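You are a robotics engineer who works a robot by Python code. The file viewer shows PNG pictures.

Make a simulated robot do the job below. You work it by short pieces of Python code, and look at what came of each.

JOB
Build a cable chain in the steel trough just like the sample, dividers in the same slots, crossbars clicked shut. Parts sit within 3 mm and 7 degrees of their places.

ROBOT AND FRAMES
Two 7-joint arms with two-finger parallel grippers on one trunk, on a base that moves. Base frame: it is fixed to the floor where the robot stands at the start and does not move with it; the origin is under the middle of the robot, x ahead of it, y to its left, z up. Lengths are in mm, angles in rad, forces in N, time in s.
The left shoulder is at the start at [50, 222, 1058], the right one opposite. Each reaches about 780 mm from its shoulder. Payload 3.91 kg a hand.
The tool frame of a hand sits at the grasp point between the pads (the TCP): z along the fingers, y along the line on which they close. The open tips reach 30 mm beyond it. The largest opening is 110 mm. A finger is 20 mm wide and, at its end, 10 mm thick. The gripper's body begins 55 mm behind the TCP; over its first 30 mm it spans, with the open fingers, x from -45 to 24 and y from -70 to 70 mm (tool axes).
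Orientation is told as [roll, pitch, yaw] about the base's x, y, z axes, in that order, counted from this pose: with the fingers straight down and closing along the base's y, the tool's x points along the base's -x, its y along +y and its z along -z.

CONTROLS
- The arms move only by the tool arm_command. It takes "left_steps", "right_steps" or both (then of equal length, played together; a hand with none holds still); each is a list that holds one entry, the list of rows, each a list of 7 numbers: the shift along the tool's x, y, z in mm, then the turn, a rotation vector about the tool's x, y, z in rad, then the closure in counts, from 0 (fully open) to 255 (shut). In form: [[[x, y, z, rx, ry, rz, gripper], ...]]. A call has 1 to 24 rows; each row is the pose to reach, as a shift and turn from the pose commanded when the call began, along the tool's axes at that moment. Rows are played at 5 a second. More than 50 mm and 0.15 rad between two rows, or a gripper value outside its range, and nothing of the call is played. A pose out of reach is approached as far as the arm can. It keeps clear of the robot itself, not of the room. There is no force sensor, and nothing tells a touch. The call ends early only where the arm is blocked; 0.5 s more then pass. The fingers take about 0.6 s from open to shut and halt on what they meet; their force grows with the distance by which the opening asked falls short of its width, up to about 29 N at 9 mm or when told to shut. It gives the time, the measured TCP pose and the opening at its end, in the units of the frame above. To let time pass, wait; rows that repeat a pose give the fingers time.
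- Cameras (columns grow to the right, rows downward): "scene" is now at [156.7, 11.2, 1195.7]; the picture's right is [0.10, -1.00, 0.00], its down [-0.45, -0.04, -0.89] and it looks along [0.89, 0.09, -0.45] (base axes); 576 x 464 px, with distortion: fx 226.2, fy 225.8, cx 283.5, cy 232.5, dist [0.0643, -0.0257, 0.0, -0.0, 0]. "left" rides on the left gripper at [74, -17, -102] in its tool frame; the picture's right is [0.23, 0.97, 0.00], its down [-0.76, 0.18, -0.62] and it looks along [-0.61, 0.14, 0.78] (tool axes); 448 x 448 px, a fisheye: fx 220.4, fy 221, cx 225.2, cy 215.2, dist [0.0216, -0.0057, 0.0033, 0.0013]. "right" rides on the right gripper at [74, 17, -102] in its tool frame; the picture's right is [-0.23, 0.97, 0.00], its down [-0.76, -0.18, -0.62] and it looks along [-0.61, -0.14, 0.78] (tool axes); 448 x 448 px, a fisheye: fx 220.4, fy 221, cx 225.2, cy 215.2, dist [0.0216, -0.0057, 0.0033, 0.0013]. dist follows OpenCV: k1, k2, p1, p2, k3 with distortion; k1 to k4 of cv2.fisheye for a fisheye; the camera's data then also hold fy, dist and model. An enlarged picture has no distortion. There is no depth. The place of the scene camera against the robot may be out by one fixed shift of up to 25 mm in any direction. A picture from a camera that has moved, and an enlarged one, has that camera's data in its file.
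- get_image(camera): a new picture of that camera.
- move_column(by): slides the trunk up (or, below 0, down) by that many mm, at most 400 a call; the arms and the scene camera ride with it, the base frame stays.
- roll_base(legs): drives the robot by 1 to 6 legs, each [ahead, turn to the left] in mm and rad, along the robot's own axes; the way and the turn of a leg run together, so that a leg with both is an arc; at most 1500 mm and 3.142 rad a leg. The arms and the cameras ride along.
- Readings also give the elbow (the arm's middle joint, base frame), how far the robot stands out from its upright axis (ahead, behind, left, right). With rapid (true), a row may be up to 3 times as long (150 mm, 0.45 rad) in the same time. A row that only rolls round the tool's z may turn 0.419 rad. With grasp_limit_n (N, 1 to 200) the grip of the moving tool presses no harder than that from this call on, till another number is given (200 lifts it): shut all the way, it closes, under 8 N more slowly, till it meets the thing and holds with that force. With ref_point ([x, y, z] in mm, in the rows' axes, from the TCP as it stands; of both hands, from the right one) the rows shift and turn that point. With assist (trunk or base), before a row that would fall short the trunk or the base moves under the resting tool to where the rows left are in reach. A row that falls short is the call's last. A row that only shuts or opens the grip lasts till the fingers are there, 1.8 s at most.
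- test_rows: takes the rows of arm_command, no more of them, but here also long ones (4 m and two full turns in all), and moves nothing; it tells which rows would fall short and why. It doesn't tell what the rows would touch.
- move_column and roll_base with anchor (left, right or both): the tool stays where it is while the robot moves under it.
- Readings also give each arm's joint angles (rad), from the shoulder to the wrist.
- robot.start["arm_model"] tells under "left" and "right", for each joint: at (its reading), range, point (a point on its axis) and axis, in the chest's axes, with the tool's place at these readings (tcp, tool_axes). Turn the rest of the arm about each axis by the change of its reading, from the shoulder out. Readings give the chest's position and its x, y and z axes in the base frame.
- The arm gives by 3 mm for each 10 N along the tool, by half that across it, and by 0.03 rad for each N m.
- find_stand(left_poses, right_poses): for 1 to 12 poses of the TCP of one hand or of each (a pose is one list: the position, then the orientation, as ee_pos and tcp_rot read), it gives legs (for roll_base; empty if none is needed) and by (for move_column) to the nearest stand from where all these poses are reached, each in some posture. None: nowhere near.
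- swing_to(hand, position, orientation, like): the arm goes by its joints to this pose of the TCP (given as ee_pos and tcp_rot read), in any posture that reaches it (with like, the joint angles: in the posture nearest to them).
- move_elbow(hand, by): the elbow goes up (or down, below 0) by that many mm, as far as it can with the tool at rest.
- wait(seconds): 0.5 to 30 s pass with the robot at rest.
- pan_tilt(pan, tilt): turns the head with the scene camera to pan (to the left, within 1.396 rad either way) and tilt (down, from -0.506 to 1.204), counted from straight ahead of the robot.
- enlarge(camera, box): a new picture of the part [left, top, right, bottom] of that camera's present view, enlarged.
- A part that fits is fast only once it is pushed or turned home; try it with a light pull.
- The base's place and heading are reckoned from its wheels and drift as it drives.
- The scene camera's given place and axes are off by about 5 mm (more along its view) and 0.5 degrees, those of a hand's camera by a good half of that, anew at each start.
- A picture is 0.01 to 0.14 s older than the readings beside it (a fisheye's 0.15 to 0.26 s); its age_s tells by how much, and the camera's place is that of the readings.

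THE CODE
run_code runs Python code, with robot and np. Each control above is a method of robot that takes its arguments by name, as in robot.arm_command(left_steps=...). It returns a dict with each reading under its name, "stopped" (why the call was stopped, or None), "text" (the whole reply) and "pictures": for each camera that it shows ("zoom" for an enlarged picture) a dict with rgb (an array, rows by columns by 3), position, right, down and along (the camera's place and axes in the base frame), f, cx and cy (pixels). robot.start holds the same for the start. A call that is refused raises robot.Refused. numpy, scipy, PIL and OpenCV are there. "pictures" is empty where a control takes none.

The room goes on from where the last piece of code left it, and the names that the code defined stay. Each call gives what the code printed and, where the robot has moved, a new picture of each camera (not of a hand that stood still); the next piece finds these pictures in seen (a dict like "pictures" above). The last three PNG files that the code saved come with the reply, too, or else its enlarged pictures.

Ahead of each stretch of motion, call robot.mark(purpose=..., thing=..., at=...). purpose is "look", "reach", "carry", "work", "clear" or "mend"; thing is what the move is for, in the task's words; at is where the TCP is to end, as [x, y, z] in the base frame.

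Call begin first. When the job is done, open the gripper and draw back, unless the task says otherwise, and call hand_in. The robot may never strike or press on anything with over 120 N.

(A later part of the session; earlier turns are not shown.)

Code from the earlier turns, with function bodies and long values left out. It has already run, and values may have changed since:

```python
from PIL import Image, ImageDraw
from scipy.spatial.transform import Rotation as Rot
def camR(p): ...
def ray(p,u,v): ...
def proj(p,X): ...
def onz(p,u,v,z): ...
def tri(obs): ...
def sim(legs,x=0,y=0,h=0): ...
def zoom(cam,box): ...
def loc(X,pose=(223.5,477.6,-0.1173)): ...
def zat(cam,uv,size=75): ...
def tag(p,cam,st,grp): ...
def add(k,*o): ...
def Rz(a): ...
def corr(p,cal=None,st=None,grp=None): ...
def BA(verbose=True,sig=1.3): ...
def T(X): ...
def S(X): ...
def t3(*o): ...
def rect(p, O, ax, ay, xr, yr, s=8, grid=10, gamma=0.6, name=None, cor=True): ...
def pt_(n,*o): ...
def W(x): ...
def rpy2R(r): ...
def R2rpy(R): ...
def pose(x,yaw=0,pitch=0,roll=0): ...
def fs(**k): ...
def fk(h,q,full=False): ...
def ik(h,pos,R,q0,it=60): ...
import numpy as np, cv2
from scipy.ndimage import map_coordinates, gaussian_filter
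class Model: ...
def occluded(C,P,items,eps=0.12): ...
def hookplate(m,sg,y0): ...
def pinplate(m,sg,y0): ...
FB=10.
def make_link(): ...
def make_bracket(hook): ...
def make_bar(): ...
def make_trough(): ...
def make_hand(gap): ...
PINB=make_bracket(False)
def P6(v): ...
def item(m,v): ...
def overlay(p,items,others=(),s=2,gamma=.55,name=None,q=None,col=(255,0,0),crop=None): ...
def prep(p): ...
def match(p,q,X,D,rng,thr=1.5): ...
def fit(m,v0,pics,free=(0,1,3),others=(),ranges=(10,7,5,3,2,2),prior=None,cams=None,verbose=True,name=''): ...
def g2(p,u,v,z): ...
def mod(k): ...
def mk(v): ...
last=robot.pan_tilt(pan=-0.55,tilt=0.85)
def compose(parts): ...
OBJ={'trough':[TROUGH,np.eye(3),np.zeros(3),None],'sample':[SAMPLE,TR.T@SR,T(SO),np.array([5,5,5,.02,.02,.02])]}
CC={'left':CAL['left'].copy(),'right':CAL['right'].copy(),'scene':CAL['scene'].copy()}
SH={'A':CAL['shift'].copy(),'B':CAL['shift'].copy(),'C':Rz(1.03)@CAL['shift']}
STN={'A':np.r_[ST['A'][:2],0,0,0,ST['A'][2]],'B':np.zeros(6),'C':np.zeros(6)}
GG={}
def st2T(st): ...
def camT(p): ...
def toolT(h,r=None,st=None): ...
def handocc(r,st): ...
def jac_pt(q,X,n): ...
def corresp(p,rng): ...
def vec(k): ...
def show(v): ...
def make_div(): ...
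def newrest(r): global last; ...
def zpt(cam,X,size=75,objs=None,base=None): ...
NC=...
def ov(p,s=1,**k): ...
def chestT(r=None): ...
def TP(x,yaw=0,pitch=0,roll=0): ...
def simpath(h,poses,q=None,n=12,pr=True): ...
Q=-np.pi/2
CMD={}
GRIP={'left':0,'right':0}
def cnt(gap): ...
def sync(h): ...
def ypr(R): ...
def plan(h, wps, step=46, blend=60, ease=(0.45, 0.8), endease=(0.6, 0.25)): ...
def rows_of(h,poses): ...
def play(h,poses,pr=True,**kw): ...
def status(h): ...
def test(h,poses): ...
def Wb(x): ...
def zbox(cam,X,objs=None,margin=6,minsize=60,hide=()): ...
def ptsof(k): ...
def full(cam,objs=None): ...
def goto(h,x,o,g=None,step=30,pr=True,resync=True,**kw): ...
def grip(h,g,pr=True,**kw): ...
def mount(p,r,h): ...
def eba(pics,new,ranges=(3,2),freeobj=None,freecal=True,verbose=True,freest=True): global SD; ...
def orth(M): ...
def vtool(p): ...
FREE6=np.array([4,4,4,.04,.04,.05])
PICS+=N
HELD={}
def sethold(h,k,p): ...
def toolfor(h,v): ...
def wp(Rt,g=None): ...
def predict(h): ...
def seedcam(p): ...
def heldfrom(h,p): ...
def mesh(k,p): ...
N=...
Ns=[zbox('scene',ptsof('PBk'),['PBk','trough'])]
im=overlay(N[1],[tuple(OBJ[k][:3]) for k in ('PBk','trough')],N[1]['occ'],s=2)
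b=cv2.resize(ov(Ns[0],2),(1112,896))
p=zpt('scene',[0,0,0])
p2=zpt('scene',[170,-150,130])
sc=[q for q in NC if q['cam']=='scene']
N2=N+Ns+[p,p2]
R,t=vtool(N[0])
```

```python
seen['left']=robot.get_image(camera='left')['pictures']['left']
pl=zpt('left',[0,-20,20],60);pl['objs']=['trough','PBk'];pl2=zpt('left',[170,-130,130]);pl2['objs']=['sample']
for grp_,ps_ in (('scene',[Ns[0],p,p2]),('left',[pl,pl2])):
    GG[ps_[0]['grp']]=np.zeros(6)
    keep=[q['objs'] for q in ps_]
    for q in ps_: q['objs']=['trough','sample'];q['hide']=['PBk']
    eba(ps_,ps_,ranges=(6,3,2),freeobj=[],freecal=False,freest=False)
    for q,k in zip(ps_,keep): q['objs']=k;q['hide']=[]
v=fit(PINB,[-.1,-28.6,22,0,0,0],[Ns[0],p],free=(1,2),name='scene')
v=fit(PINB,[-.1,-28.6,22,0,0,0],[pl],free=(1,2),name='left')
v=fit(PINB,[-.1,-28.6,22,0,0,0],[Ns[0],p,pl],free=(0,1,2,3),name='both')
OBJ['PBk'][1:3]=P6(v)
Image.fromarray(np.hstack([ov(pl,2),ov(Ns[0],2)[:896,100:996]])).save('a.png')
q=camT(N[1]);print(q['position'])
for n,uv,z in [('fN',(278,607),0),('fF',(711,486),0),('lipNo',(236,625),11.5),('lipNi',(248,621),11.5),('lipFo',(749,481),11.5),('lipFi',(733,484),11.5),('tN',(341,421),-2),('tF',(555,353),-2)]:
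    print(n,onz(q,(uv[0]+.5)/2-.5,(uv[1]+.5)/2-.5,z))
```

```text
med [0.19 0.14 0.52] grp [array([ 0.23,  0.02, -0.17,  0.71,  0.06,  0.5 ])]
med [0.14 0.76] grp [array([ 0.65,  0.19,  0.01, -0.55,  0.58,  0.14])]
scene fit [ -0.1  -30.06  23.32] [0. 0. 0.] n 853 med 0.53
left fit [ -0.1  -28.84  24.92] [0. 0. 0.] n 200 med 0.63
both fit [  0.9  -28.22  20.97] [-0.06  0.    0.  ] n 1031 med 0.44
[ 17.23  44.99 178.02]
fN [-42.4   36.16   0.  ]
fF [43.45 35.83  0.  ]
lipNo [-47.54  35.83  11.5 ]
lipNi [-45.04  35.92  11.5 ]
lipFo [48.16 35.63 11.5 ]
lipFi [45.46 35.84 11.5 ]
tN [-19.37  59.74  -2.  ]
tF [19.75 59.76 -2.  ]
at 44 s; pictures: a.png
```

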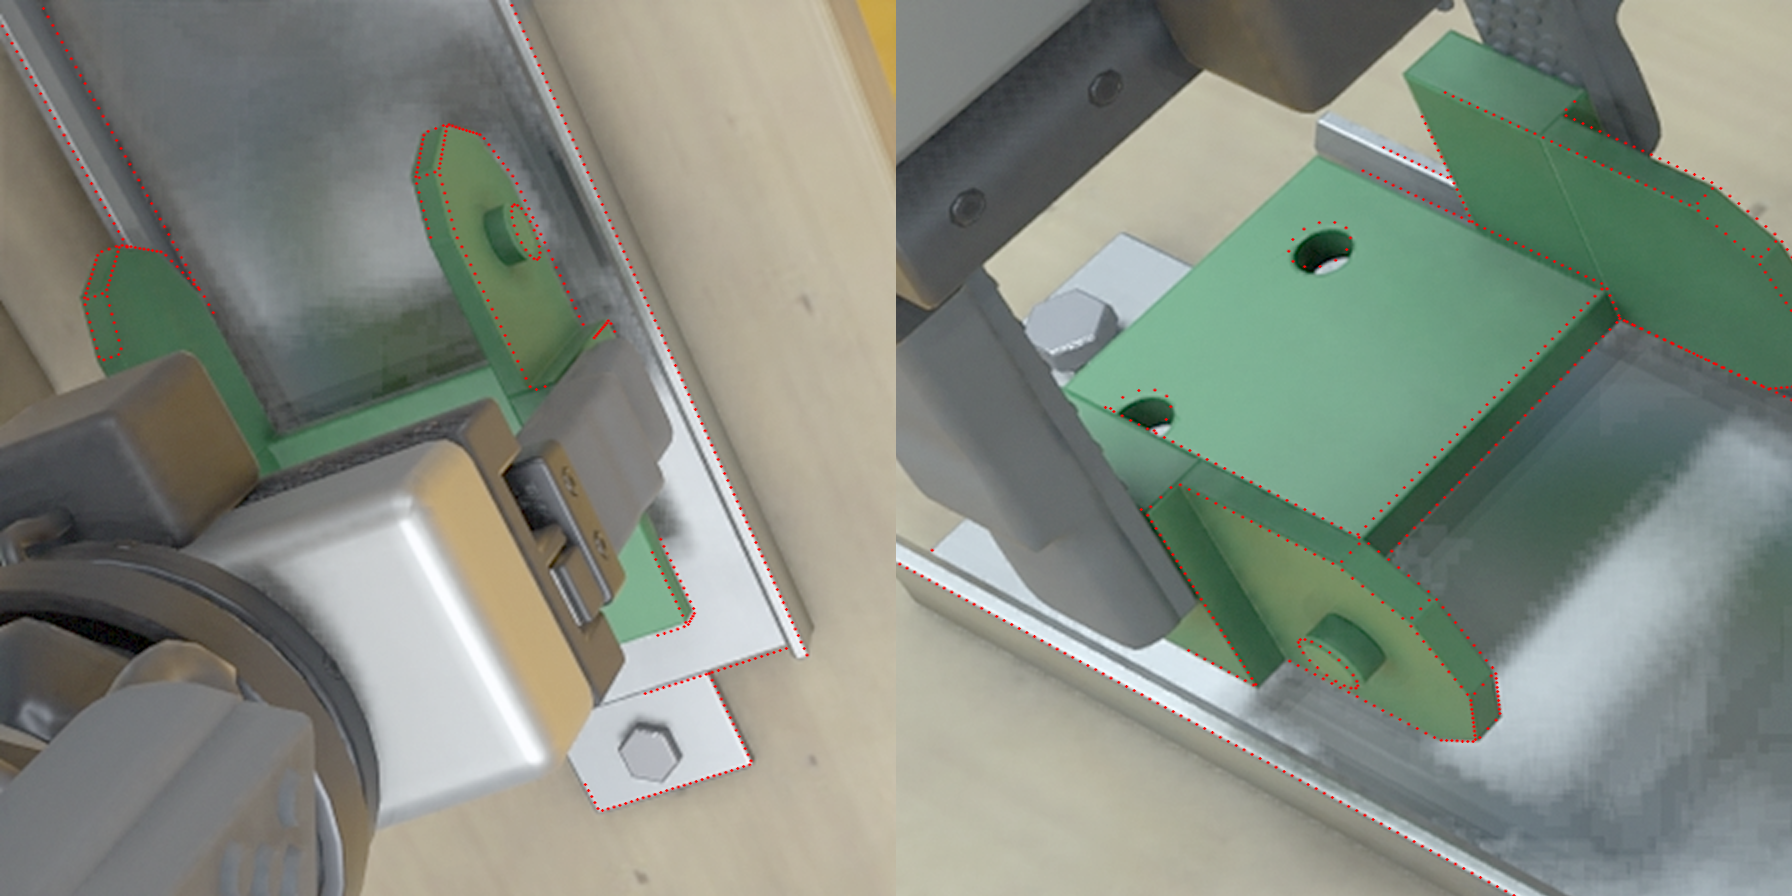

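```python
def shiftrows(h,ds,dyaw=0,about=None):
    R,t=CMD[h];c=t if about is None else np.array(about);Rn=Rz(dyaw)@R;t1=c+Rz(dyaw)@(t-c)
    return [(Rn,t1+np.array(d,float),GRIP[h]) for d in ds]
ps=shiftrows('right',[(.4,-1.7,-4),(.4,-1.7,-9),(.4,-1.7,-13),(.4,-1.7,-17),(.4,-1.7,-21)])
play('right',ps)
```

```text
t=45.3 right at [  1.48 -30.77  49.84] ypr [-89.9   0.    0. ] err [0.88 2.76 1.65] [ 0.05 -0.05 -0.14] gap 83.2 q [ 1.33  0.18 -1.61  1.15 -1.76  1.4   0.45] elb [ 109. -295.  297.] chest z 365
at 45 s; pictures: scene, right
```

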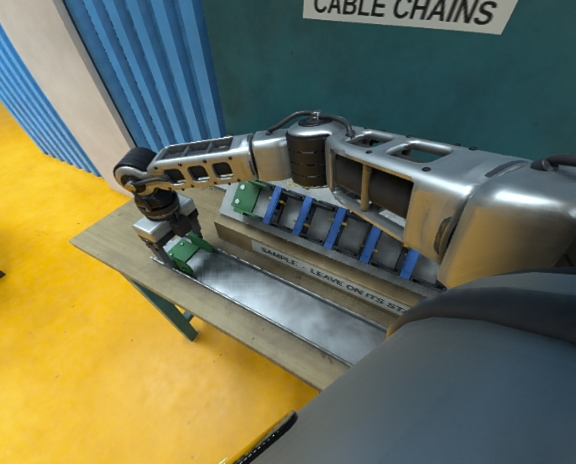

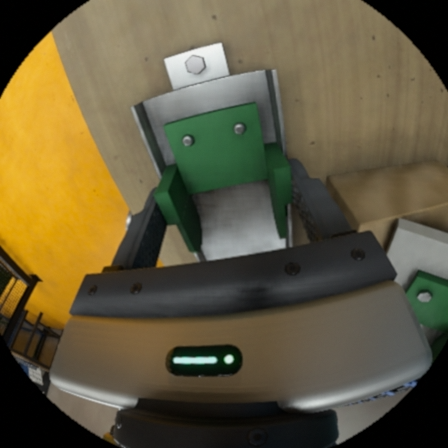

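```python
Nh=N
heldfrom('right',full('right'))
N=[zbox('right',ptsof('PBk'),['PBk','trough']),zbox('right',[[-48,62,0],[48,62,0],[-48,-8,0],[48,-8,0]],['PBk','trough'])]
eba(N,N,ranges=(14,8,4,2,2),freeobj=['PBk'],freecal=False,freest=False)
print(show(vec('PBk')))
R,t=vtool(N[0]);print('tool',t,np.degrees(ypr(R)),'in hand',R.T@(OBJ['PBk'][2]-t))
ps_=zbox('scene',ptsof('PBk'),['PBk','trough']);zs=zbox('right',[[-26,8,8],[26,8,8],[-26,-8,8],[26,-8,8]],['PBk','trough'])
Image.fromarray(np.hstack([ov(N[1],1),zs['rgb'],ps_['rgb'][:448]])).save('a.png')
```

```text
med [0.32 0.26] grp [array([ 0.29,  1.07, -4.56, -0.1 ,  0.21, -0.33])]
[1.60 -29.15 4.10 | yaw 0.08 tilt -0.31 -0.10]
tool [  1.47 -30.96  53.73] [-89.83  -0.02  -0.05] in hand [ 1.83  0.18 49.63]
at 45 s; pictures: a.png
```

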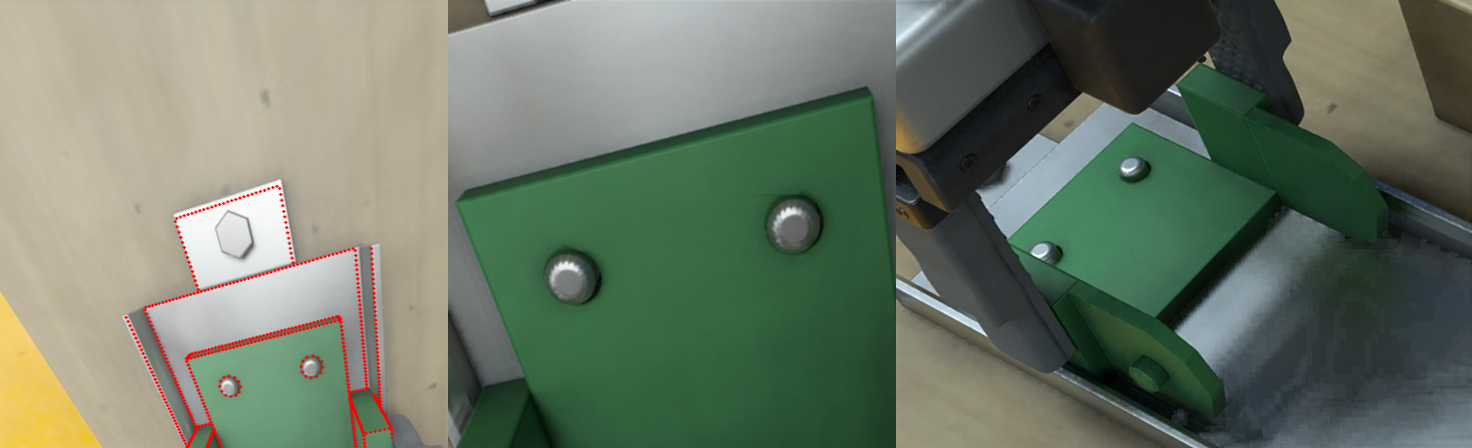

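```python
robot.mark(purpose='work',thing='the end bracket with pins: press home on the studs',at=Wb(CMD['right'][1]+[0,0,-7]))
Npre=N;zs_pre=zs;ps_pre=ps_
play('right',shiftrows('right',[(0,0,-4),(0,0,-7)]))
```

```text
t=45.8 right at [  1.48 -30.77  49.74] ypr [-89.9   0.    0. ] err [0.88 2.76 8.55] [ 0.05 -0.05 -0.14] gap 83.2 q [ 1.32  0.17 -1.61  1.14 -1.76  1.4   0.45] elb [ 105. -292.  292.] chest z 367
at 46 s; pictures: scene
```

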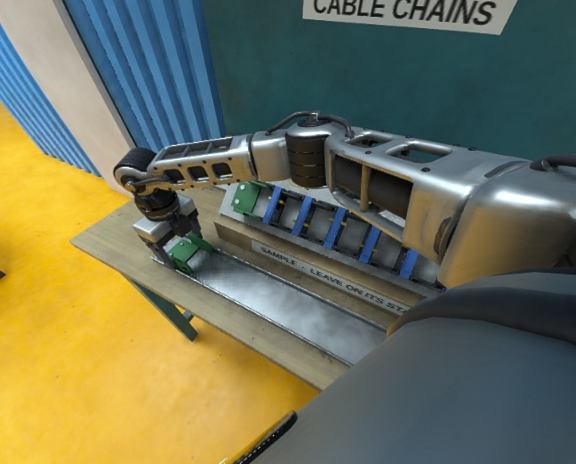

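```python
def make_trough():
    m=Model()
    for sg in (1,-1):
        for x,z in ((43,0),(45.2,11.7),(47.8,11.3)): m.edge((sg*x,36,z),(sg*x,-585,z))
        m.edge((sg*45.2,36,11.7),(sg*47.8,36,11.3));m.edge((sg*45.2,-585,11.7),(sg*47.8,-585,11.3))
        m.hull([(sg*x,y,z) for y in (36,-585) for x,z in ((43,-3),(43,6),(45.2,11.7),(47.8,11.3),(45.5,-3))])
    for y,y2 in ((36,59.8),(-585,-608.8)):
        m.edge((-43,y,0),(43,y,0));m.edge((-19.7,y2,-2.2),(19.7,y2,-2.2))
        for sg in (1,-1): m.edge((sg*19.7,y,-2.2),(sg*19.7,y2,-2.2))
    m.box(-43,43,-585,36,-3,0,False)
    return m
TROUGH=make_trough();OBJ['trough'][0]=TROUGH
heldfrom('right',full('right'))
N=[zbox('right',ptsof('PBk'),['PBk','trough']),zbox('right',[[-48,62,0],[48,62,0],[-48,-8,0],[48,-8,0]],['PBk','trough'])]
for NN in (Nh[:2],Npre,N):
    GG[NN[0]['grp']]=np.zeros(6);heldfrom('right',NN[0])
    eba(NN,NN,ranges=(14,8,4,2,2),freeobj=['PBk'],freecal=False,freest=False)
    R,t=vtool(NN[0]);print(show(vec('PBk')),'tool',t,np.degrees(ypr(R)),'in hand',R.T@(OBJ['PBk'][2]-t))
ps_=zbox('scene',ptsof('PBk'),['PBk','trough']);zs=zbox('right',[[-26,8,8],[26,8,8],[-26,-8,8],[26,-8,8]],['PBk','trough'])
Image.fromarray(np.hstack([ov(N[1],2),np.vstack([ps_pre['rgb'][:448],ps_['rgb'][:448]])])).save('a.png')
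```

```text
med [0.32 0.15] grp [array([-0.53,  3.14, -3.76, -0.67, -0.46, -0.14])]
[0.13 -28.46 24.43 | yaw 0.06 tilt -0.07 -0.24] tool [ -0.07 -30.23  74.45] [-89.86  -0.01   0.06] in hand [ 1.79  0.15 50.01]
med [0.37 0.22] grp [array([-0.53, -0.35, -2.14,  0.  ,  0.04, -0.54])]
[0.68 -29.33 1.32 | yaw 0.09 tilt -0.33 -0.10] tool [  0.56 -31.15  50.95] [-89.82  -0.02  -0.07] in hand [ 1.83  0.18 49.62]
med [0.37 0.22] grp [array([-0.56, -0.78, -1.6 ,  0.07,  0.07, -0.52])]
[0.68 -29.30 0.68 | yaw 0.07 tilt -0.40 -0.12] tool [  0.55 -31.11  50.24] [-89.84  -0.    -0.05] in hand [ 1.82  0.17 49.56]
at 46 s; pictures: a.png
```

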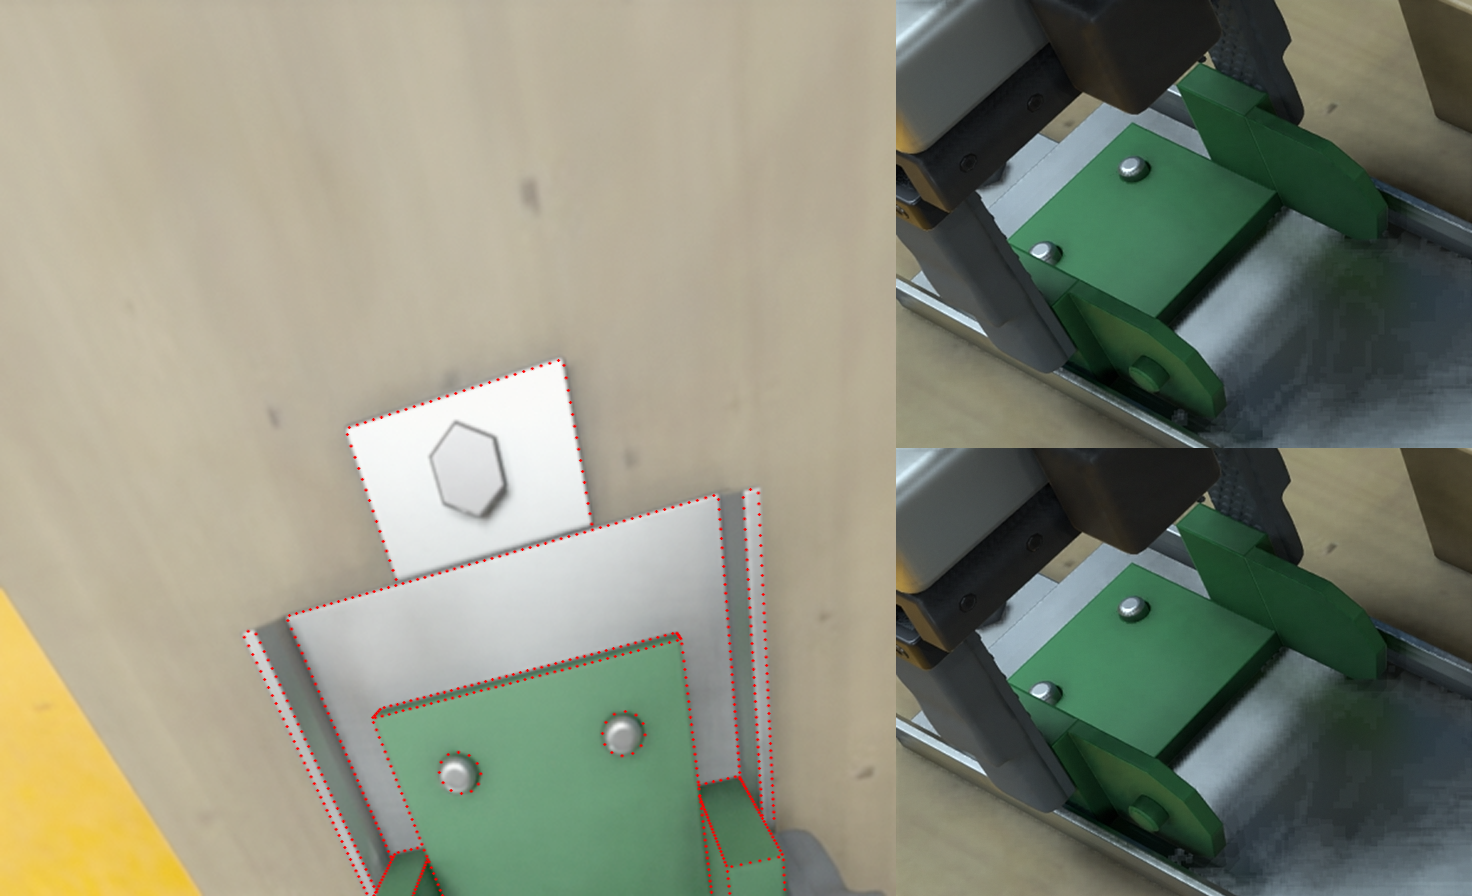

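```python
def settle(s=0.5):
    r=robot.wait(seconds=s);newrest(r)
    for c in ('left','right','scene'): seen[c]=robot.get_image(camera=c)['pictures'][c]
robot.mark(purpose='work',thing='the end bracket with pins: light pull to try its seat',at=Wb(CMD['right'][1]+[0,0,9]))
play('right',shiftrows('right',[(0,0,5),(0,0,9)]));settle();status('right')
heldfrom('right',full('right'))
Np=N
N=[zbox('right',ptsof('PBk'),['PBk','trough']),zbox('right',[[-48,62,0],[48,62,0],[-48,-8,0],[48,-8,0]],['PBk','trough'])]
eba(N,N,ranges=(14,8,4,2,2),freeobj=['PBk'],freecal=False,freest=False)
R,t=vtool(N[0]);print(show(vec('PBk')),'tool',t,np.degrees(ypr(R)),'in hand',R.T@(OBJ['PBk'][2]-t))
ps2=zbox('scene',ptsof('PBk'),['PBk','trough'])
Image.fromarray(np.hstack([ps_['rgb'],ps2['rgb']])).save('a.png')
```

```text
t=46.5 right at [  0.9  -30.95  51.24] ypr [-89.9    0.12  -0.11] err [0.29 2.59 1.05] [ 0.17  0.06 -0.14] gap 83.2 q [ 1.33  0.18 -1.61  1.15 -1.76  1.4   0.46] elb [ 109. -294.  293.] chest z 366
t=47.0 right at [  1.01 -31.03  51.44] ypr [-89.9    0.23  -0.11] err [0.4  2.5  1.25] [ 0.28  0.06 -0.14] gap 83.2 q [ 1.33  0.18 -1.61  1.16 -1.76  1.4   0.46] elb [ 109. -292.  293.] chest z 366
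med [0.36 0.24] grp [array([ 0.  , -1.46, -0.96,  0.13, -0.11, -0.  ])]
[0.68 -29.38 1.98 | yaw 0.12 tilt -0.11 -0.11] tool [  0.57 -31.4   51.62] [-89.79   0.22  -0.04] in hand [ 1.82  0.15 49.65]
at 47 s; pictures: scene, a.png
```

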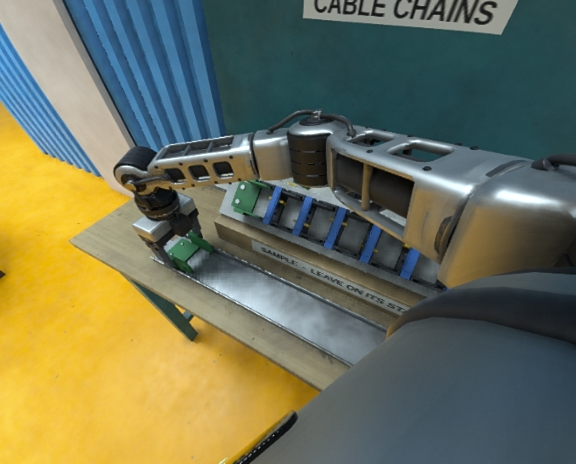

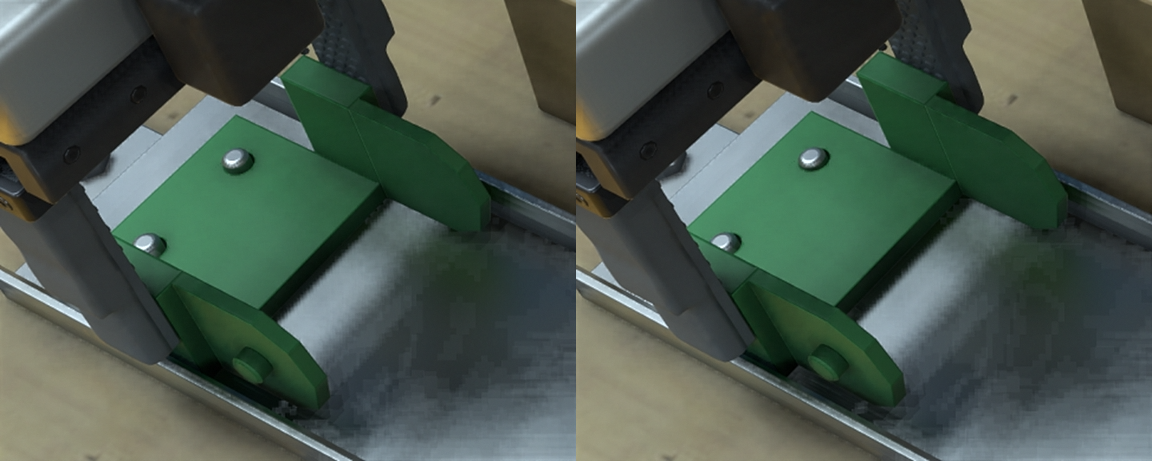

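```python
def fetch(h,k,gz,gap,via,yawoff=Q,dx=0,step=46,zc=222,lift=None,pre=(),dy=0):
    v=vec(k);R,t=CMD[h];o=yawoff+v[3];c=v[:3]+Rz(v[3])@[dx,dy,0]
    w=[([t[0],t[1],zc],ypr(R))] if lift is None else lift
    w+=[(x,a,cnt(gap)) for x,a in via]+[([c[0],c[1],zc-15],o,cnt(gap)),([c[0],c[1],7+gz],o)]
    ps=plan(h,w,blend=[60]+[200]*len(via)+[70],step=step,endease=(.7,.45,.2))
    return list(pre)+ps,c+[0,0,gz]
def release(h,dz,gap):
    ps=shiftrows(h,[(0,0,dz)]) if dz else []
    R,t=(ps[-1][:2] if ps else CMD[h]);ps.append((R,t,cnt(gap)));return ps
robot.mark(purpose='clear',thing='the end bracket with pins',at=Wb([0,-31,222]))
play('right',release('right',-2.3,100),pr=False)
CMD['right']=(CMD['right'][0],CMD['right'][1]+[0,1.6,1.2])
ps,c=fetch('right','L1',48,100,[([215,-330,225],Q-.6)])
print(len(ps),[p[1].round() for p in ps])
robot.mark(purpose='reach',thing='the first chain link',at=Wb(c))
play('right',ps+[ps[-1][:2]+(255,)])
```

```text
25 [array([  1., -32.,  69.]), array([  1., -32., 105.]), array([  1., -32., 150.]), array([  4., -37., 194.]), array([ 24., -64., 220.]), array([  50., -100.,  223.]), array([  76., -137.,  223.]), array([ 102., -173.,  223.]), array([ 128., -209.,  224.]), array([ 154., -245.,  224.]), array([ 180., -282.,  223.]), array([ 206., -318.,  223.]), array([ 232., -355.,  222.]), array([ 258., -391.,  220.]), array([ 284., -428.,  219.]), array([ 309., -464.,  217.]), array([ 335., -501.,  215.]), array([ 361., -537.,  213.]), array([ 386., -574.,  210.]), array([ 411., -608.,  197.]), array([ 424., -627.,  160.]), array([ 425., -629.,  115.]), array([ 425., -629.,   84.]), array([ 425., -629.,   64.]), array([ 425., -629.,   55.])]
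t=54.8 right at [ 423.79 -630.79   54.11] ypr [-169.77   -0.17   -0.23] err [-1.22 -2.03 -0.89] [ 0.2   0.21 -0.19] gap 83.6 q [ 1.4   1.74 -1.92  1.12 -1.29  1.12  0.17] elb [ 168. -706.  363.] chest z 365
at 55 s; pictures: scene, right
```

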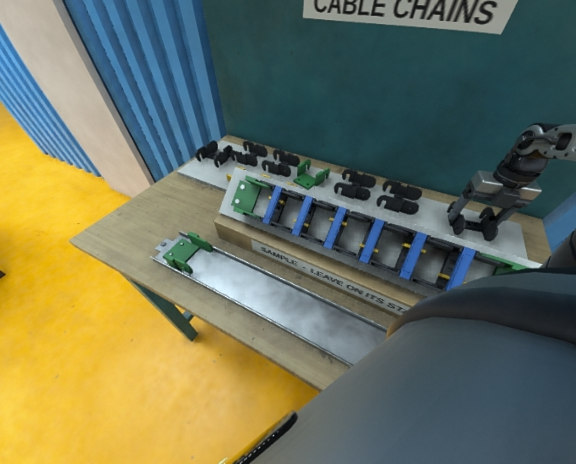

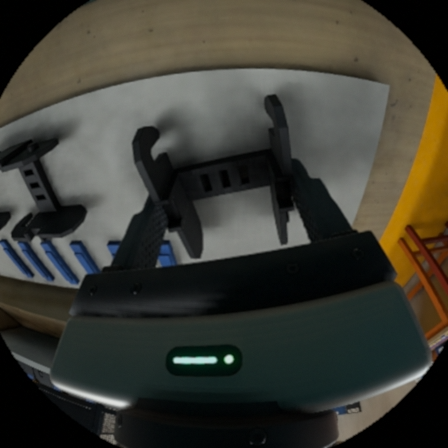

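```python
OBJ['PBk'][1:3]=P6([.5,-29.5,0,0,0,0]);OBJ['PBk'][3]=np.array([2,2,.3,.003,.003,.03])
seen['left']=robot.get_image(camera='left')['pictures']['left']
pl=zpt('left',[0,-30,20],60);pl['objs']=['trough','PBk'];pq=zpt('scene',[0,-30,20],60);pq['objs']=['trough','PBk']
eba([pl,pq],[pl,pq],ranges=(6,3,2),freeobj=['PBk'],freecal=False,freest=False);print(show(vec('PBk')))
def inhand(h,k,near=(),kk=None):
    kk=kk or k+'k';OBJ[kk]=[OBJ[k][0],OBJ[k][1].copy(),OBJ[k][2].copy(),FREE6]
    N=[zbox(h,ptsof(kk),[kk]+list(near))]+[zbox(h,ptsof(n),[kk]+list(near)) for n in near]
    eba(N,N,ranges=(14,8,4,2,2),freeobj=[kk],freecal=False,freest=False)
    R,t=vtool(N[0]);Rc,tc=CMD[h]
    sethold(h,kk,N[0]);_,Rr,tr=HELD[h]
    print(show(vec(kk)),'tool-cmd',t-tc,np.degrees(Rot.from_matrix(R@Rc.T).as_rotvec()),'in hand',tr,np.degrees(Rot.from_matrix(Rr@(TP([0,0,0],Q)[0])).as_rotvec()))
    return N
N=inhand('right','L1',['L2'])
Image.fromarray(np.hstack([ov(N[0],2,gamma=.45),np.vstack([ov(pl),ov(pq)[:448,:448]])])).save('a.png')
```

```text
med [0.32 0.52] grp [array([ 0.12,  0.82, -1.27, -0.43, -0.77, -1.13]), array([ 0.47,  0.15, -1.52,  0.88, -0.19, -0.76])]
[0.36 -29.00 0.01 | yaw 0.16 tilt -0.22 0.09]
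med [0.68 0.86] grp [array([-1.1 , -2.59,  0.13,  1.01, -0.16,  0.47])]
[426.47 -630.54 5.12 | yaw -78.90 tilt -1.00 -2.53] tool-cmd [ 0.72 -2.   -2.42] [ 0.15  0.29 -0.2 ] in hand [ 0.99  0.08 47.46] [-2.74 -0.73 -0.85]
at 55 s; pictures: a.png
```

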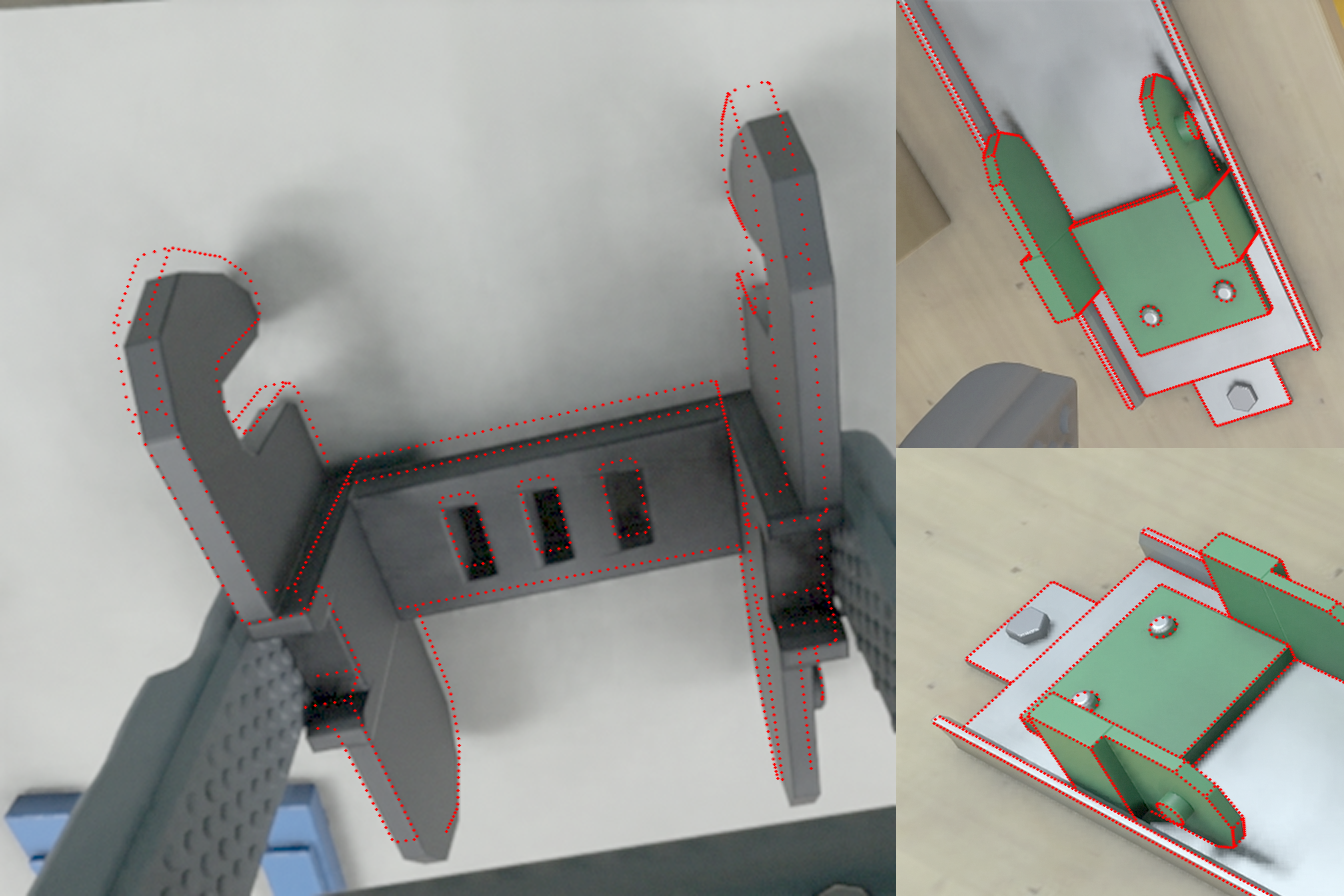

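```python
def gradimg(p,sig):
    key='gr%g'%sig
    if key not in p:
        g=np.stack(prep(p),-1);gx=np.stack([gaussian_filter(g[...,c],.6,order=(0,1)) for c in range(3)],-1);gy=np.stack([gaussian_filter(g[...,c],.6,order=(1,0)) for c in range(3)],-1)
        xx,xy,yy=(gx*gx).mean(-1),(gx*gy).mean(-1),(gy*gy).mean(-1);m=np.sqrt(xx+yy);w=np.minimum(np.maximum(m-.7,0),4)/(m*m+1e-6)
        p[key]=[gaussian_filter(a,sig) for a in ((xx-yy)*w,2*xy*w)]
    return p[key]
def coarse(pics,ks,span=(5,5,4),steps=((1.,3.),(.4,1.3))):
    D_=[]
    for p in pics:
        q=camT(p);its=[tuple(OBJ[k][:3]) for k in p['objs']+p.get('hide',[])]+p.get('occ',[]);H,Wd=p['rgb'].shape[:2]
        for k in ks:
            if k not in p['objs']: continue
            m,R,t,_=OBJ[k];P,D,I=m.samples();X=P@R.T+t;uv=proj(q,X)
            v=(uv[:,0]>4)&(uv[:,0]<Wd-5)&(uv[:,1]>4)&(uv[:,1]<H-5)&((X-q['position'])@q['along']>10)
            if v.sum()<10: continue
            v[v]=~occluded(q['position'],X[v],its)
            if v.sum()<10: continue
            X=X[v];tv=proj(q,X+.2*D[v]@R.T)-uv[v];a=2*(np.arctan2(tv[:,1],tv[:,0])+np.pi/2);wl=np.linalg.norm(tv,axis=1);wl/=wl.max()
            J=np.stack([(proj(q,X+e)-proj(q,X-e))/2 for e in np.eye(3)],-1);D_.append((p,uv[v],J,np.cos(a)*wl,np.sin(a)*wl))
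    best=np.zeros(3);sp=np.array(span,float)
    for st,sig in steps:
        G=np.stack(np.meshgrid(*[np.arange(-np.floor(s/st),np.floor(s/st)+.1)*st for s in sp],indexing='ij'),-1).reshape(-1,3)+best;sc=np.zeros(len(G))
        for p,uv,J,c,s in D_:
            A_,B_=gradimg(p,sig);U=uv[None]+np.einsum('nij,gj->gni',J,G);iy=np.clip(np.round(U[...,1]).astype(int),0,A_.shape[0]-1);ix=np.clip(np.round(U[...,0]).astype(int),0,A_.shape[1]-1)
            sc+=(A_[iy,ix]*c+B_[iy,ix]*s).sum(1)
        best=G[sc.argmax()];sp=np.minimum(sp,st*1.3)
    return best
def coarseobj(pics,k,**kw):
    d=coarse(pics,[k],**kw);OBJ[k][2]=OBJ[k][2]+d;return d
def coarsecam(pics,ks,carry=(),**kw):
    d=coarse(pics,ks,**kw);g=pics[0]['grp'];GG.setdefault(g,np.zeros(6));GG[g][:3]-=camR(camT(pics[0])).T@d
    for k in carry: OBJ[k][2]=OBJ[k][2]-d
    return d
def inhand(h,k,near=(),kk=None,N=None):
    kk=kk or k+'k';OBJ[kk]=[OBJ[k][0],OBJ[k][1].copy(),OBJ[k][2].copy(),FREE6]
    N=N or [zbox(h,ptsof(kk),[kk]+list(near),margin=10)]+[zbox(h,ptsof(n),[kk]+list(near)) for n in near]
    GG[N[0]['grp']]=np.zeros(6)
    if near: d=coarsecam(N,near,span=(4,4,3))
    d2=coarseobj(N,kk)
    eba(N,N,ranges=(5,3,2,2),freeobj=[kk],freecal=False,freest=False)
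    R,t=vtool(N[0]);Rc,tc=CMD[h]
    sethold(h,kk,N[0]);_,Rr,tr=HELD[h]
    print(show(vec(kk)),'tool-cmd',t-tc,np.degrees(Rot.from_matrix(R@Rc.T).as_rotvec()),'in hand',tr,np.degrees(Rot.from_matrix(Rr@(TP([0,0,0],Q)[0])).as_rotvec()))
    return N
CMD['right']=ps[-1][:2]
N=inhand('right','L1',['L2'],N=N)
Image.fromarray(ov(N[0],2,gamma=.45)).save('a.png')
```

```text
med [0.5 0.7] grp [array([-0.44, -2.85, -0.44,  0.85, -0.2 ,  0.56])]
[425.22 -631.54 7.01 | yaw -79.73 tilt 0.66 0.15] tool-cmd [ 1.23 -2.68 -2.13] [ 0.15  0.3  -0.2 ] in hand [-0.8   0.07 45.87] [-0.05  0.92 -0.06]
at 55 s; pictures: a.png
```

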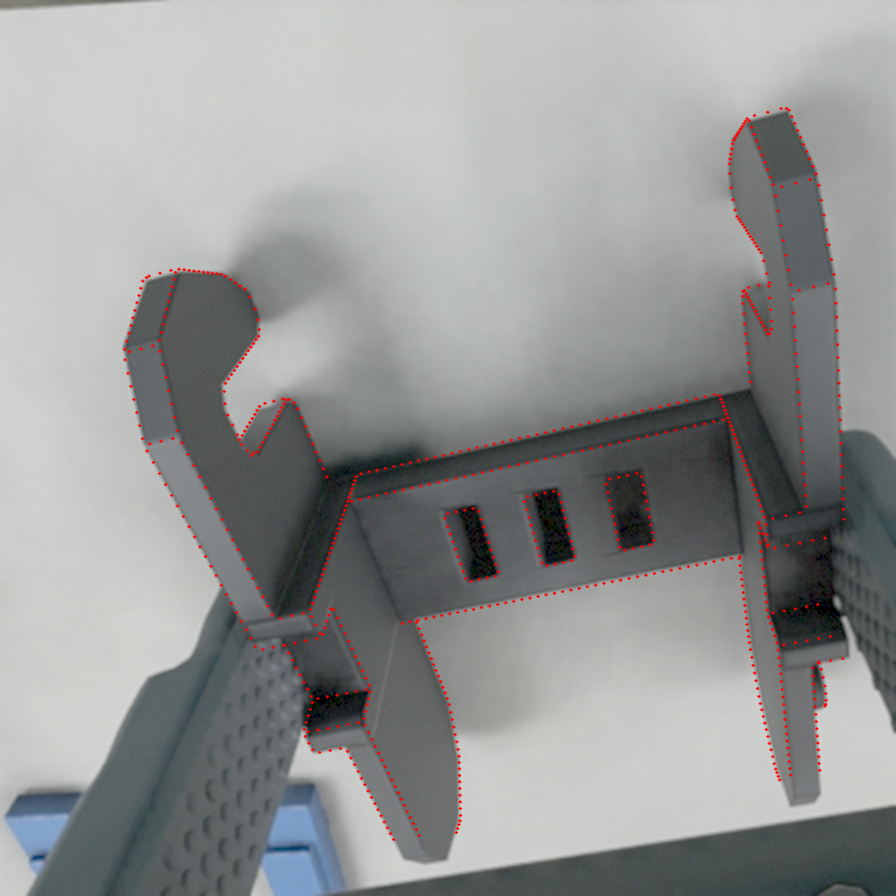

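```python
def make_link():
    m=Model()
    for sg in (1,-1):
        hookplate(m,sg,13);pinplate(m,sg,13)
        o=[(-13,42),(-9.9,42),(-8.4,40.2),(-8.4,34),(8.4,34),(8.4,40.2),(9.9,42),(13,42)]
        for x in (32,42):
            for i in range(7): m.edge((sg*x,*o[i]),(sg*x,*o[i+1]))
            m.edge((sg*x,-13,0),(sg*x,13,0))
        for y,z in o[1:-1]: m.edge((sg*32,y,z),(sg*42,y,z))
        m.edge((sg*32,13,42),(sg*37.3,13,42));m.edge((sg*36.7,-13,42),(sg*42,-13,42))
        m.edge((sg*32,13,0),(sg*32,13,42));m.edge((sg*42,-13,0),(sg*42,-13,42));m.edge((sg*36.7,-13,0),(sg*42,-13,0))
        m.box(sg*32,sg*42,-13,13,0,34,False)
        for d in (1,-1): m.hull([(sg*x,d*y,z) for x in (32,42) for y,z in ((13,33),(13,42),(9.9,42),(8.4,40.2),(8.4,33))])
    m.box(-32,32,-13,13,0,FB,False)
    for y in (-13,13):
        for z in (0,FB): m.edge((-32,y,z),(32,y,z))
    for x in (-14,0,14): m.rectz(x-3,x+3,-7,7,FB)
    return m
LINK=make_link()
for k in OBJ:
    if k[0]=='L': OBJ[k][0]=LINK
FREE6=np.array([4,4,4,.0007,.0007,.05])
CMD['right']=ps[-1][:2]
N=inhand('right','L1',['L2'],N=N)
def carry(h,target,via,zc=255,step=46):
    R,t=CMD[h];Rg,tg=toolfor(h,target)
    w=[([t[0],t[1],zc],ypr(R))]+list(via)+[([tg[0],tg[1],zc-10],ypr(Rg)),wp((Rg,tg))]
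    return plan(h,w,blend=[55]+[200]*len(via)+[60],step=step,endease=(.7,.4,.12))
ps=carry('right',[.4,-99.2,49,0,0,0],[([215,-350,255],Q-.5)])
print(len(ps),[p[1].round() for p in ps])
robot.mark(purpose='carry',thing='the first chain link',at=Wb(toolfor('right',[.4,-99.2,0,0,0,0])[1]))
play('right',ps);settle()
```

```text
med [0.49 0.59] grp [array([-0.18, -3.  , -0.36,  0.63, -0.09,  0.72])]
[425.13 -631.91 7.11 | yaw -79.66 tilt 0.00 0.00] tool-cmd [ 1.26 -2.96 -2.27] [ 0.14  0.31 -0.21] in hand [-0.92  0.14 45.63] [-0.2   0.28 -0.13]
25 [array([ 426., -632.,   73.]), array([ 426., -632.,  108.]), array([ 426., -632.,  152.]), array([ 426., -632.,  196.]), array([ 420., -623.,  238.]), array([ 396., -591.,  255.]), array([ 369., -556.,  255.]), array([ 343., -521.,  255.]), array([ 316., -485.,  255.]), array([ 290., -450.,  255.]), array([ 263., -415.,  255.]), array([ 236., -380.,  254.]), array([ 208., -346.,  254.]), array([ 180., -311.,  253.]), array([ 152., -277.,  252.]), array([ 124., -243.,  251.]), array([  95., -209.,  249.]), array([  67., -176.,  248.]), array([  38., -142.,  247.]), array([  11., -111.,  232.]), array([  1., -98., 193.]), array([  0., -98., 149.]), array([  0., -98., 118.]), array([  0., -98., 100.]), array([  0., -98.,  95.])]
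t=60.8 right at [ -2.58 -97.03  92.24] ypr [-90.3   -0.4   -0.34] err [-3.    1.02 -2.39] [-0.11  0.15 -0.17] gap 83.6 q [ 1.34  0.39 -1.53  1.57 -1.78  1.52  0.65] elb [ 154. -336.  301.] chest z 366
at 61 s; pictures: scene, right
```

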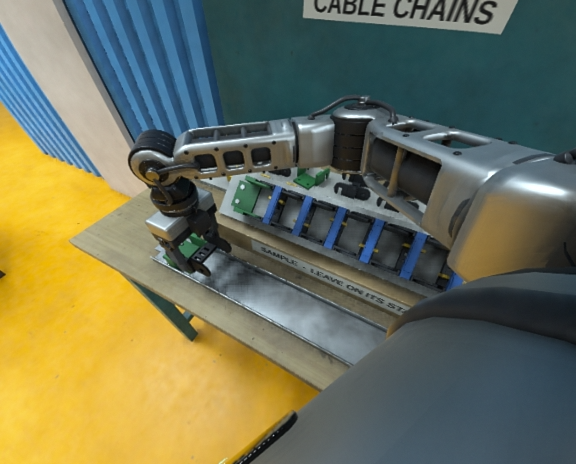

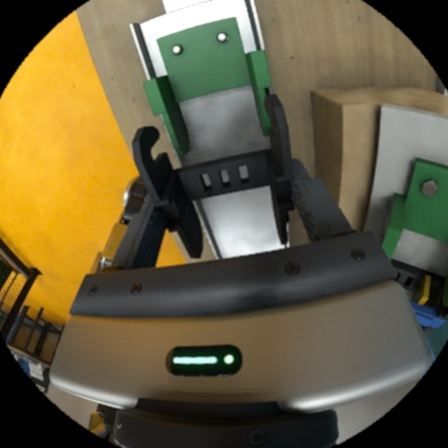

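```python
def hover(h,stat,extra=(),span=(5,5,4),showim=True,freeprev=True,N=None):
    k=HELD[h][0];f=full(h);GG[f['grp']]=np.zeros(6);heldfrom(h,f);objs=[k]+list(stat)
    prev=stat[0]
    N=N or [zbox(h,ptsof(k),objs,margin=8),zbox(h,ptsof(prev),objs,margin=8)]+[zbox(h,x,objs) for x in extra]
    coarsecam(N,[prev],carry=[k],span=span);coarseobj(N,k,span=(1.5,1.5,1.5),steps=((.5,1.5),))
    eba(N,N,ranges=(4,3,2,2),freeobj=[k]+([prev] if freeprev else []),freecal=False,freest=False)
    R,t=vtool(N[0]);Rc,tc=CMD[h]
    print('held',show(vec(k)),'prev',show(vec(prev)));print('tool-cmd',t-tc,np.degrees(Rot.from_matrix(R@Rc.T).as_rotvec()),'in hand',R.T@(OBJ[k][2]-t))
    if showim: Image.fromarray(np.hstack([ov(p,1.5,gamma=.45) for p in N[:2]])).save('a.png')
    return N
OBJ['L1k'][3]=np.array([2,2,2,.003,.003,.02])
N=hover('right',['PBk','trough'])
```

```text
med [0.51 0.33] grp [array([-1.19, -0.57,  0.05, -0.1 , -0.79,  0.75])]
held [-3.28 -97.65 47.89 | yaw -0.19 tilt -0.11 0.19] prev [0.31 -29.29 0.47 | yaw 0.14 tilt -0.21 0.04]
tool-cmd [-3.68  1.64 -1.12] [-0.09  0.03 -0.22] in hand [-0.94  0.17 45.62]
at 61 s; pictures: a.png
```

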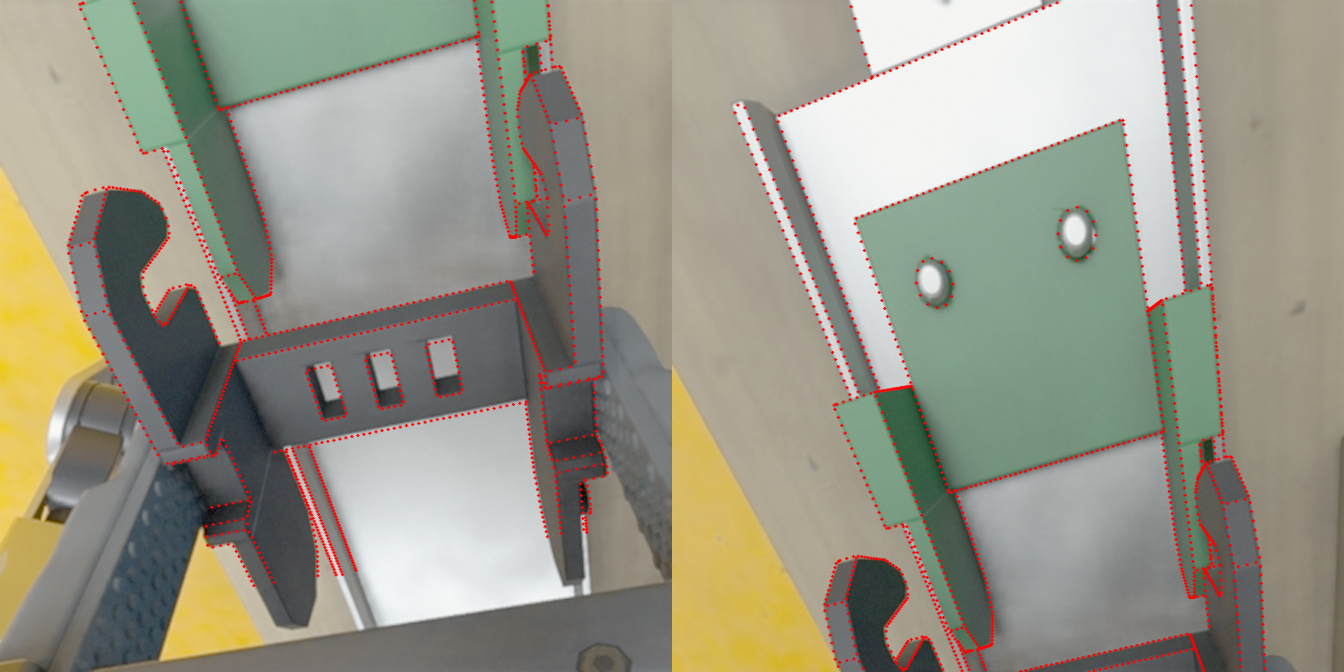

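```python
def corr_link(h,prev,yawgoal=None):
    k=HELD[h][0];a=vec(k);b=vec(prev);Ra,ta=OBJ[k][1:3];Rb,tb=OBJ[prev][1:3]
    pin=tb+Rz(b[3])@[0,-35,21];hook=ta+Ra@[0,35,10]
    yg=np.clip(-pin[0]/150,-.004,.004) if yawgoal is None else yawgoal
    d=pin-hook;d[2]=0;print('corr',d,'dyaw %.2f'%np.degrees(yg-a[3]),'z %.1f'%a[2]);return d,yg-a[3],hook,a[2]-b[2]
d,dy,hk,z=corr_link('right','PBk')
play('right',shiftrows('right',[d+[0,0,-1],d+[0,0,-3],d+[0,0,-6],d+[0,0,-9],d+[0,0,-10.5]],dy,hk));settle()
N=hover('right',['PBk','trough'])
```

```text
corr [ 3.52 -1.66  0.  ] dyaw 0.04 z 47.9
t=62.5 right at [  1.5  -96.64  83.04] ypr [-89.9   -0.34  -0.23] err [-2.47  3.07 -1.09] [-0.06  0.03  0.19] gap 83.6 q [ 1.32  0.4  -1.54  1.56 -1.79  1.5   0.63] elb [ 157. -340.  299.] chest z 366
med [0.56 0.34] grp [array([-0.8 ,  0.5 , -0.67,  0.03, -0.14,  0.16])]
held [1.38 -98.86 37.52 | yaw 0.23 tilt -0.02 0.27] prev [0.60 -29.31 0.57 | yaw 0.30 tilt -0.19 0.06]
tool-cmd [-2.49  2.01 -0.95] [-0.02  0.15  0.15] in hand [-0.93  0.18 45.66]
at 63 s; pictures: scene, right, a.png
```

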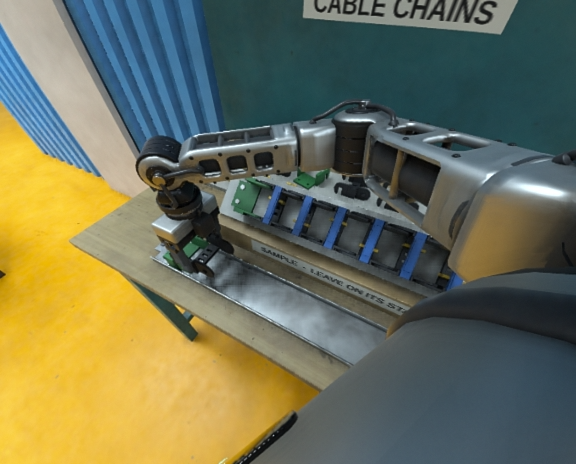

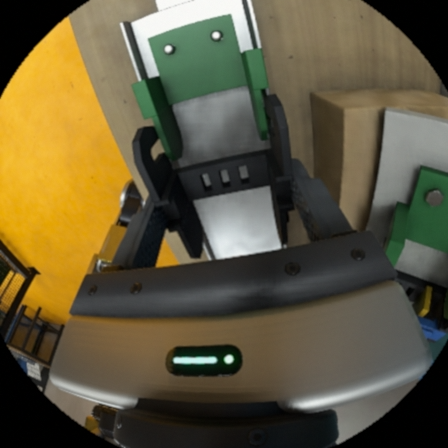

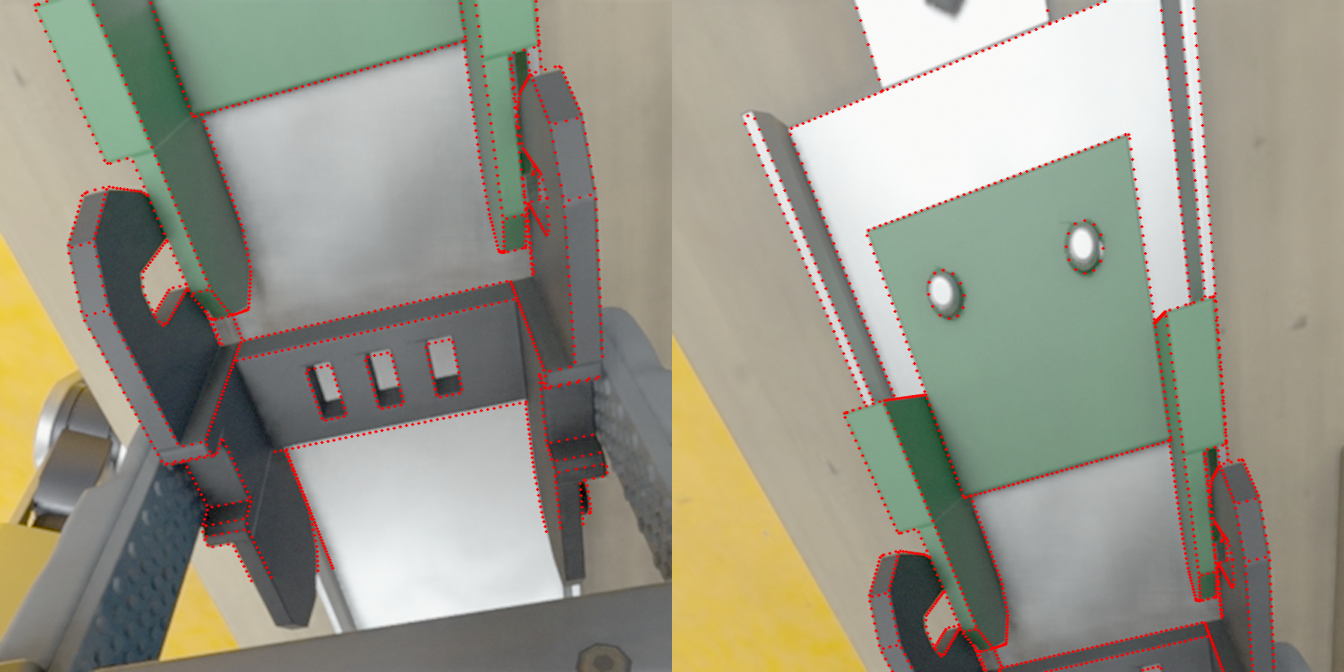

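```python
d,dy,hk,z=corr_link('right','PBk')
d[0]*=.7
play('right',shiftrows('right',[d+[0,0,-k] for k in (4,9,14,21,28,34,38.5,42)],dy*.7,hk));settle()
N=hover('right',['PBk','trough'])
```

```text
corr [-0.5  -0.45  0.  ] dyaw -0.46 z 37.5
t=64.9 right at [ -0.07 -97.83  46.04] ypr [-90.41  -0.34  -0.23] err [-3.49  2.34  3.91] [-0.06  0.03 -0.  ] gap 83.6 q [ 1.26  0.38 -1.58  1.51 -1.85  1.44  0.62] elb [ 152. -341.  280.] chest z 366
med [0.58 0.35] grp [array([-0.37, -0.41, -0.25, -0.52,  1.37, -1.43])]
held [0.57 -98.67 0.43 | yaw -0.18 tilt 0.09 0.08] prev [0.61 -29.46 0.56 | yaw 0.10 tilt -0.16 0.08]
tool-cmd [-2.8   2.21  3.8 ] [-0.    0.05  0.12] in hand [-0.48  0.16 45.5 ]
at 65 s; pictures: scene, right, a.png
```

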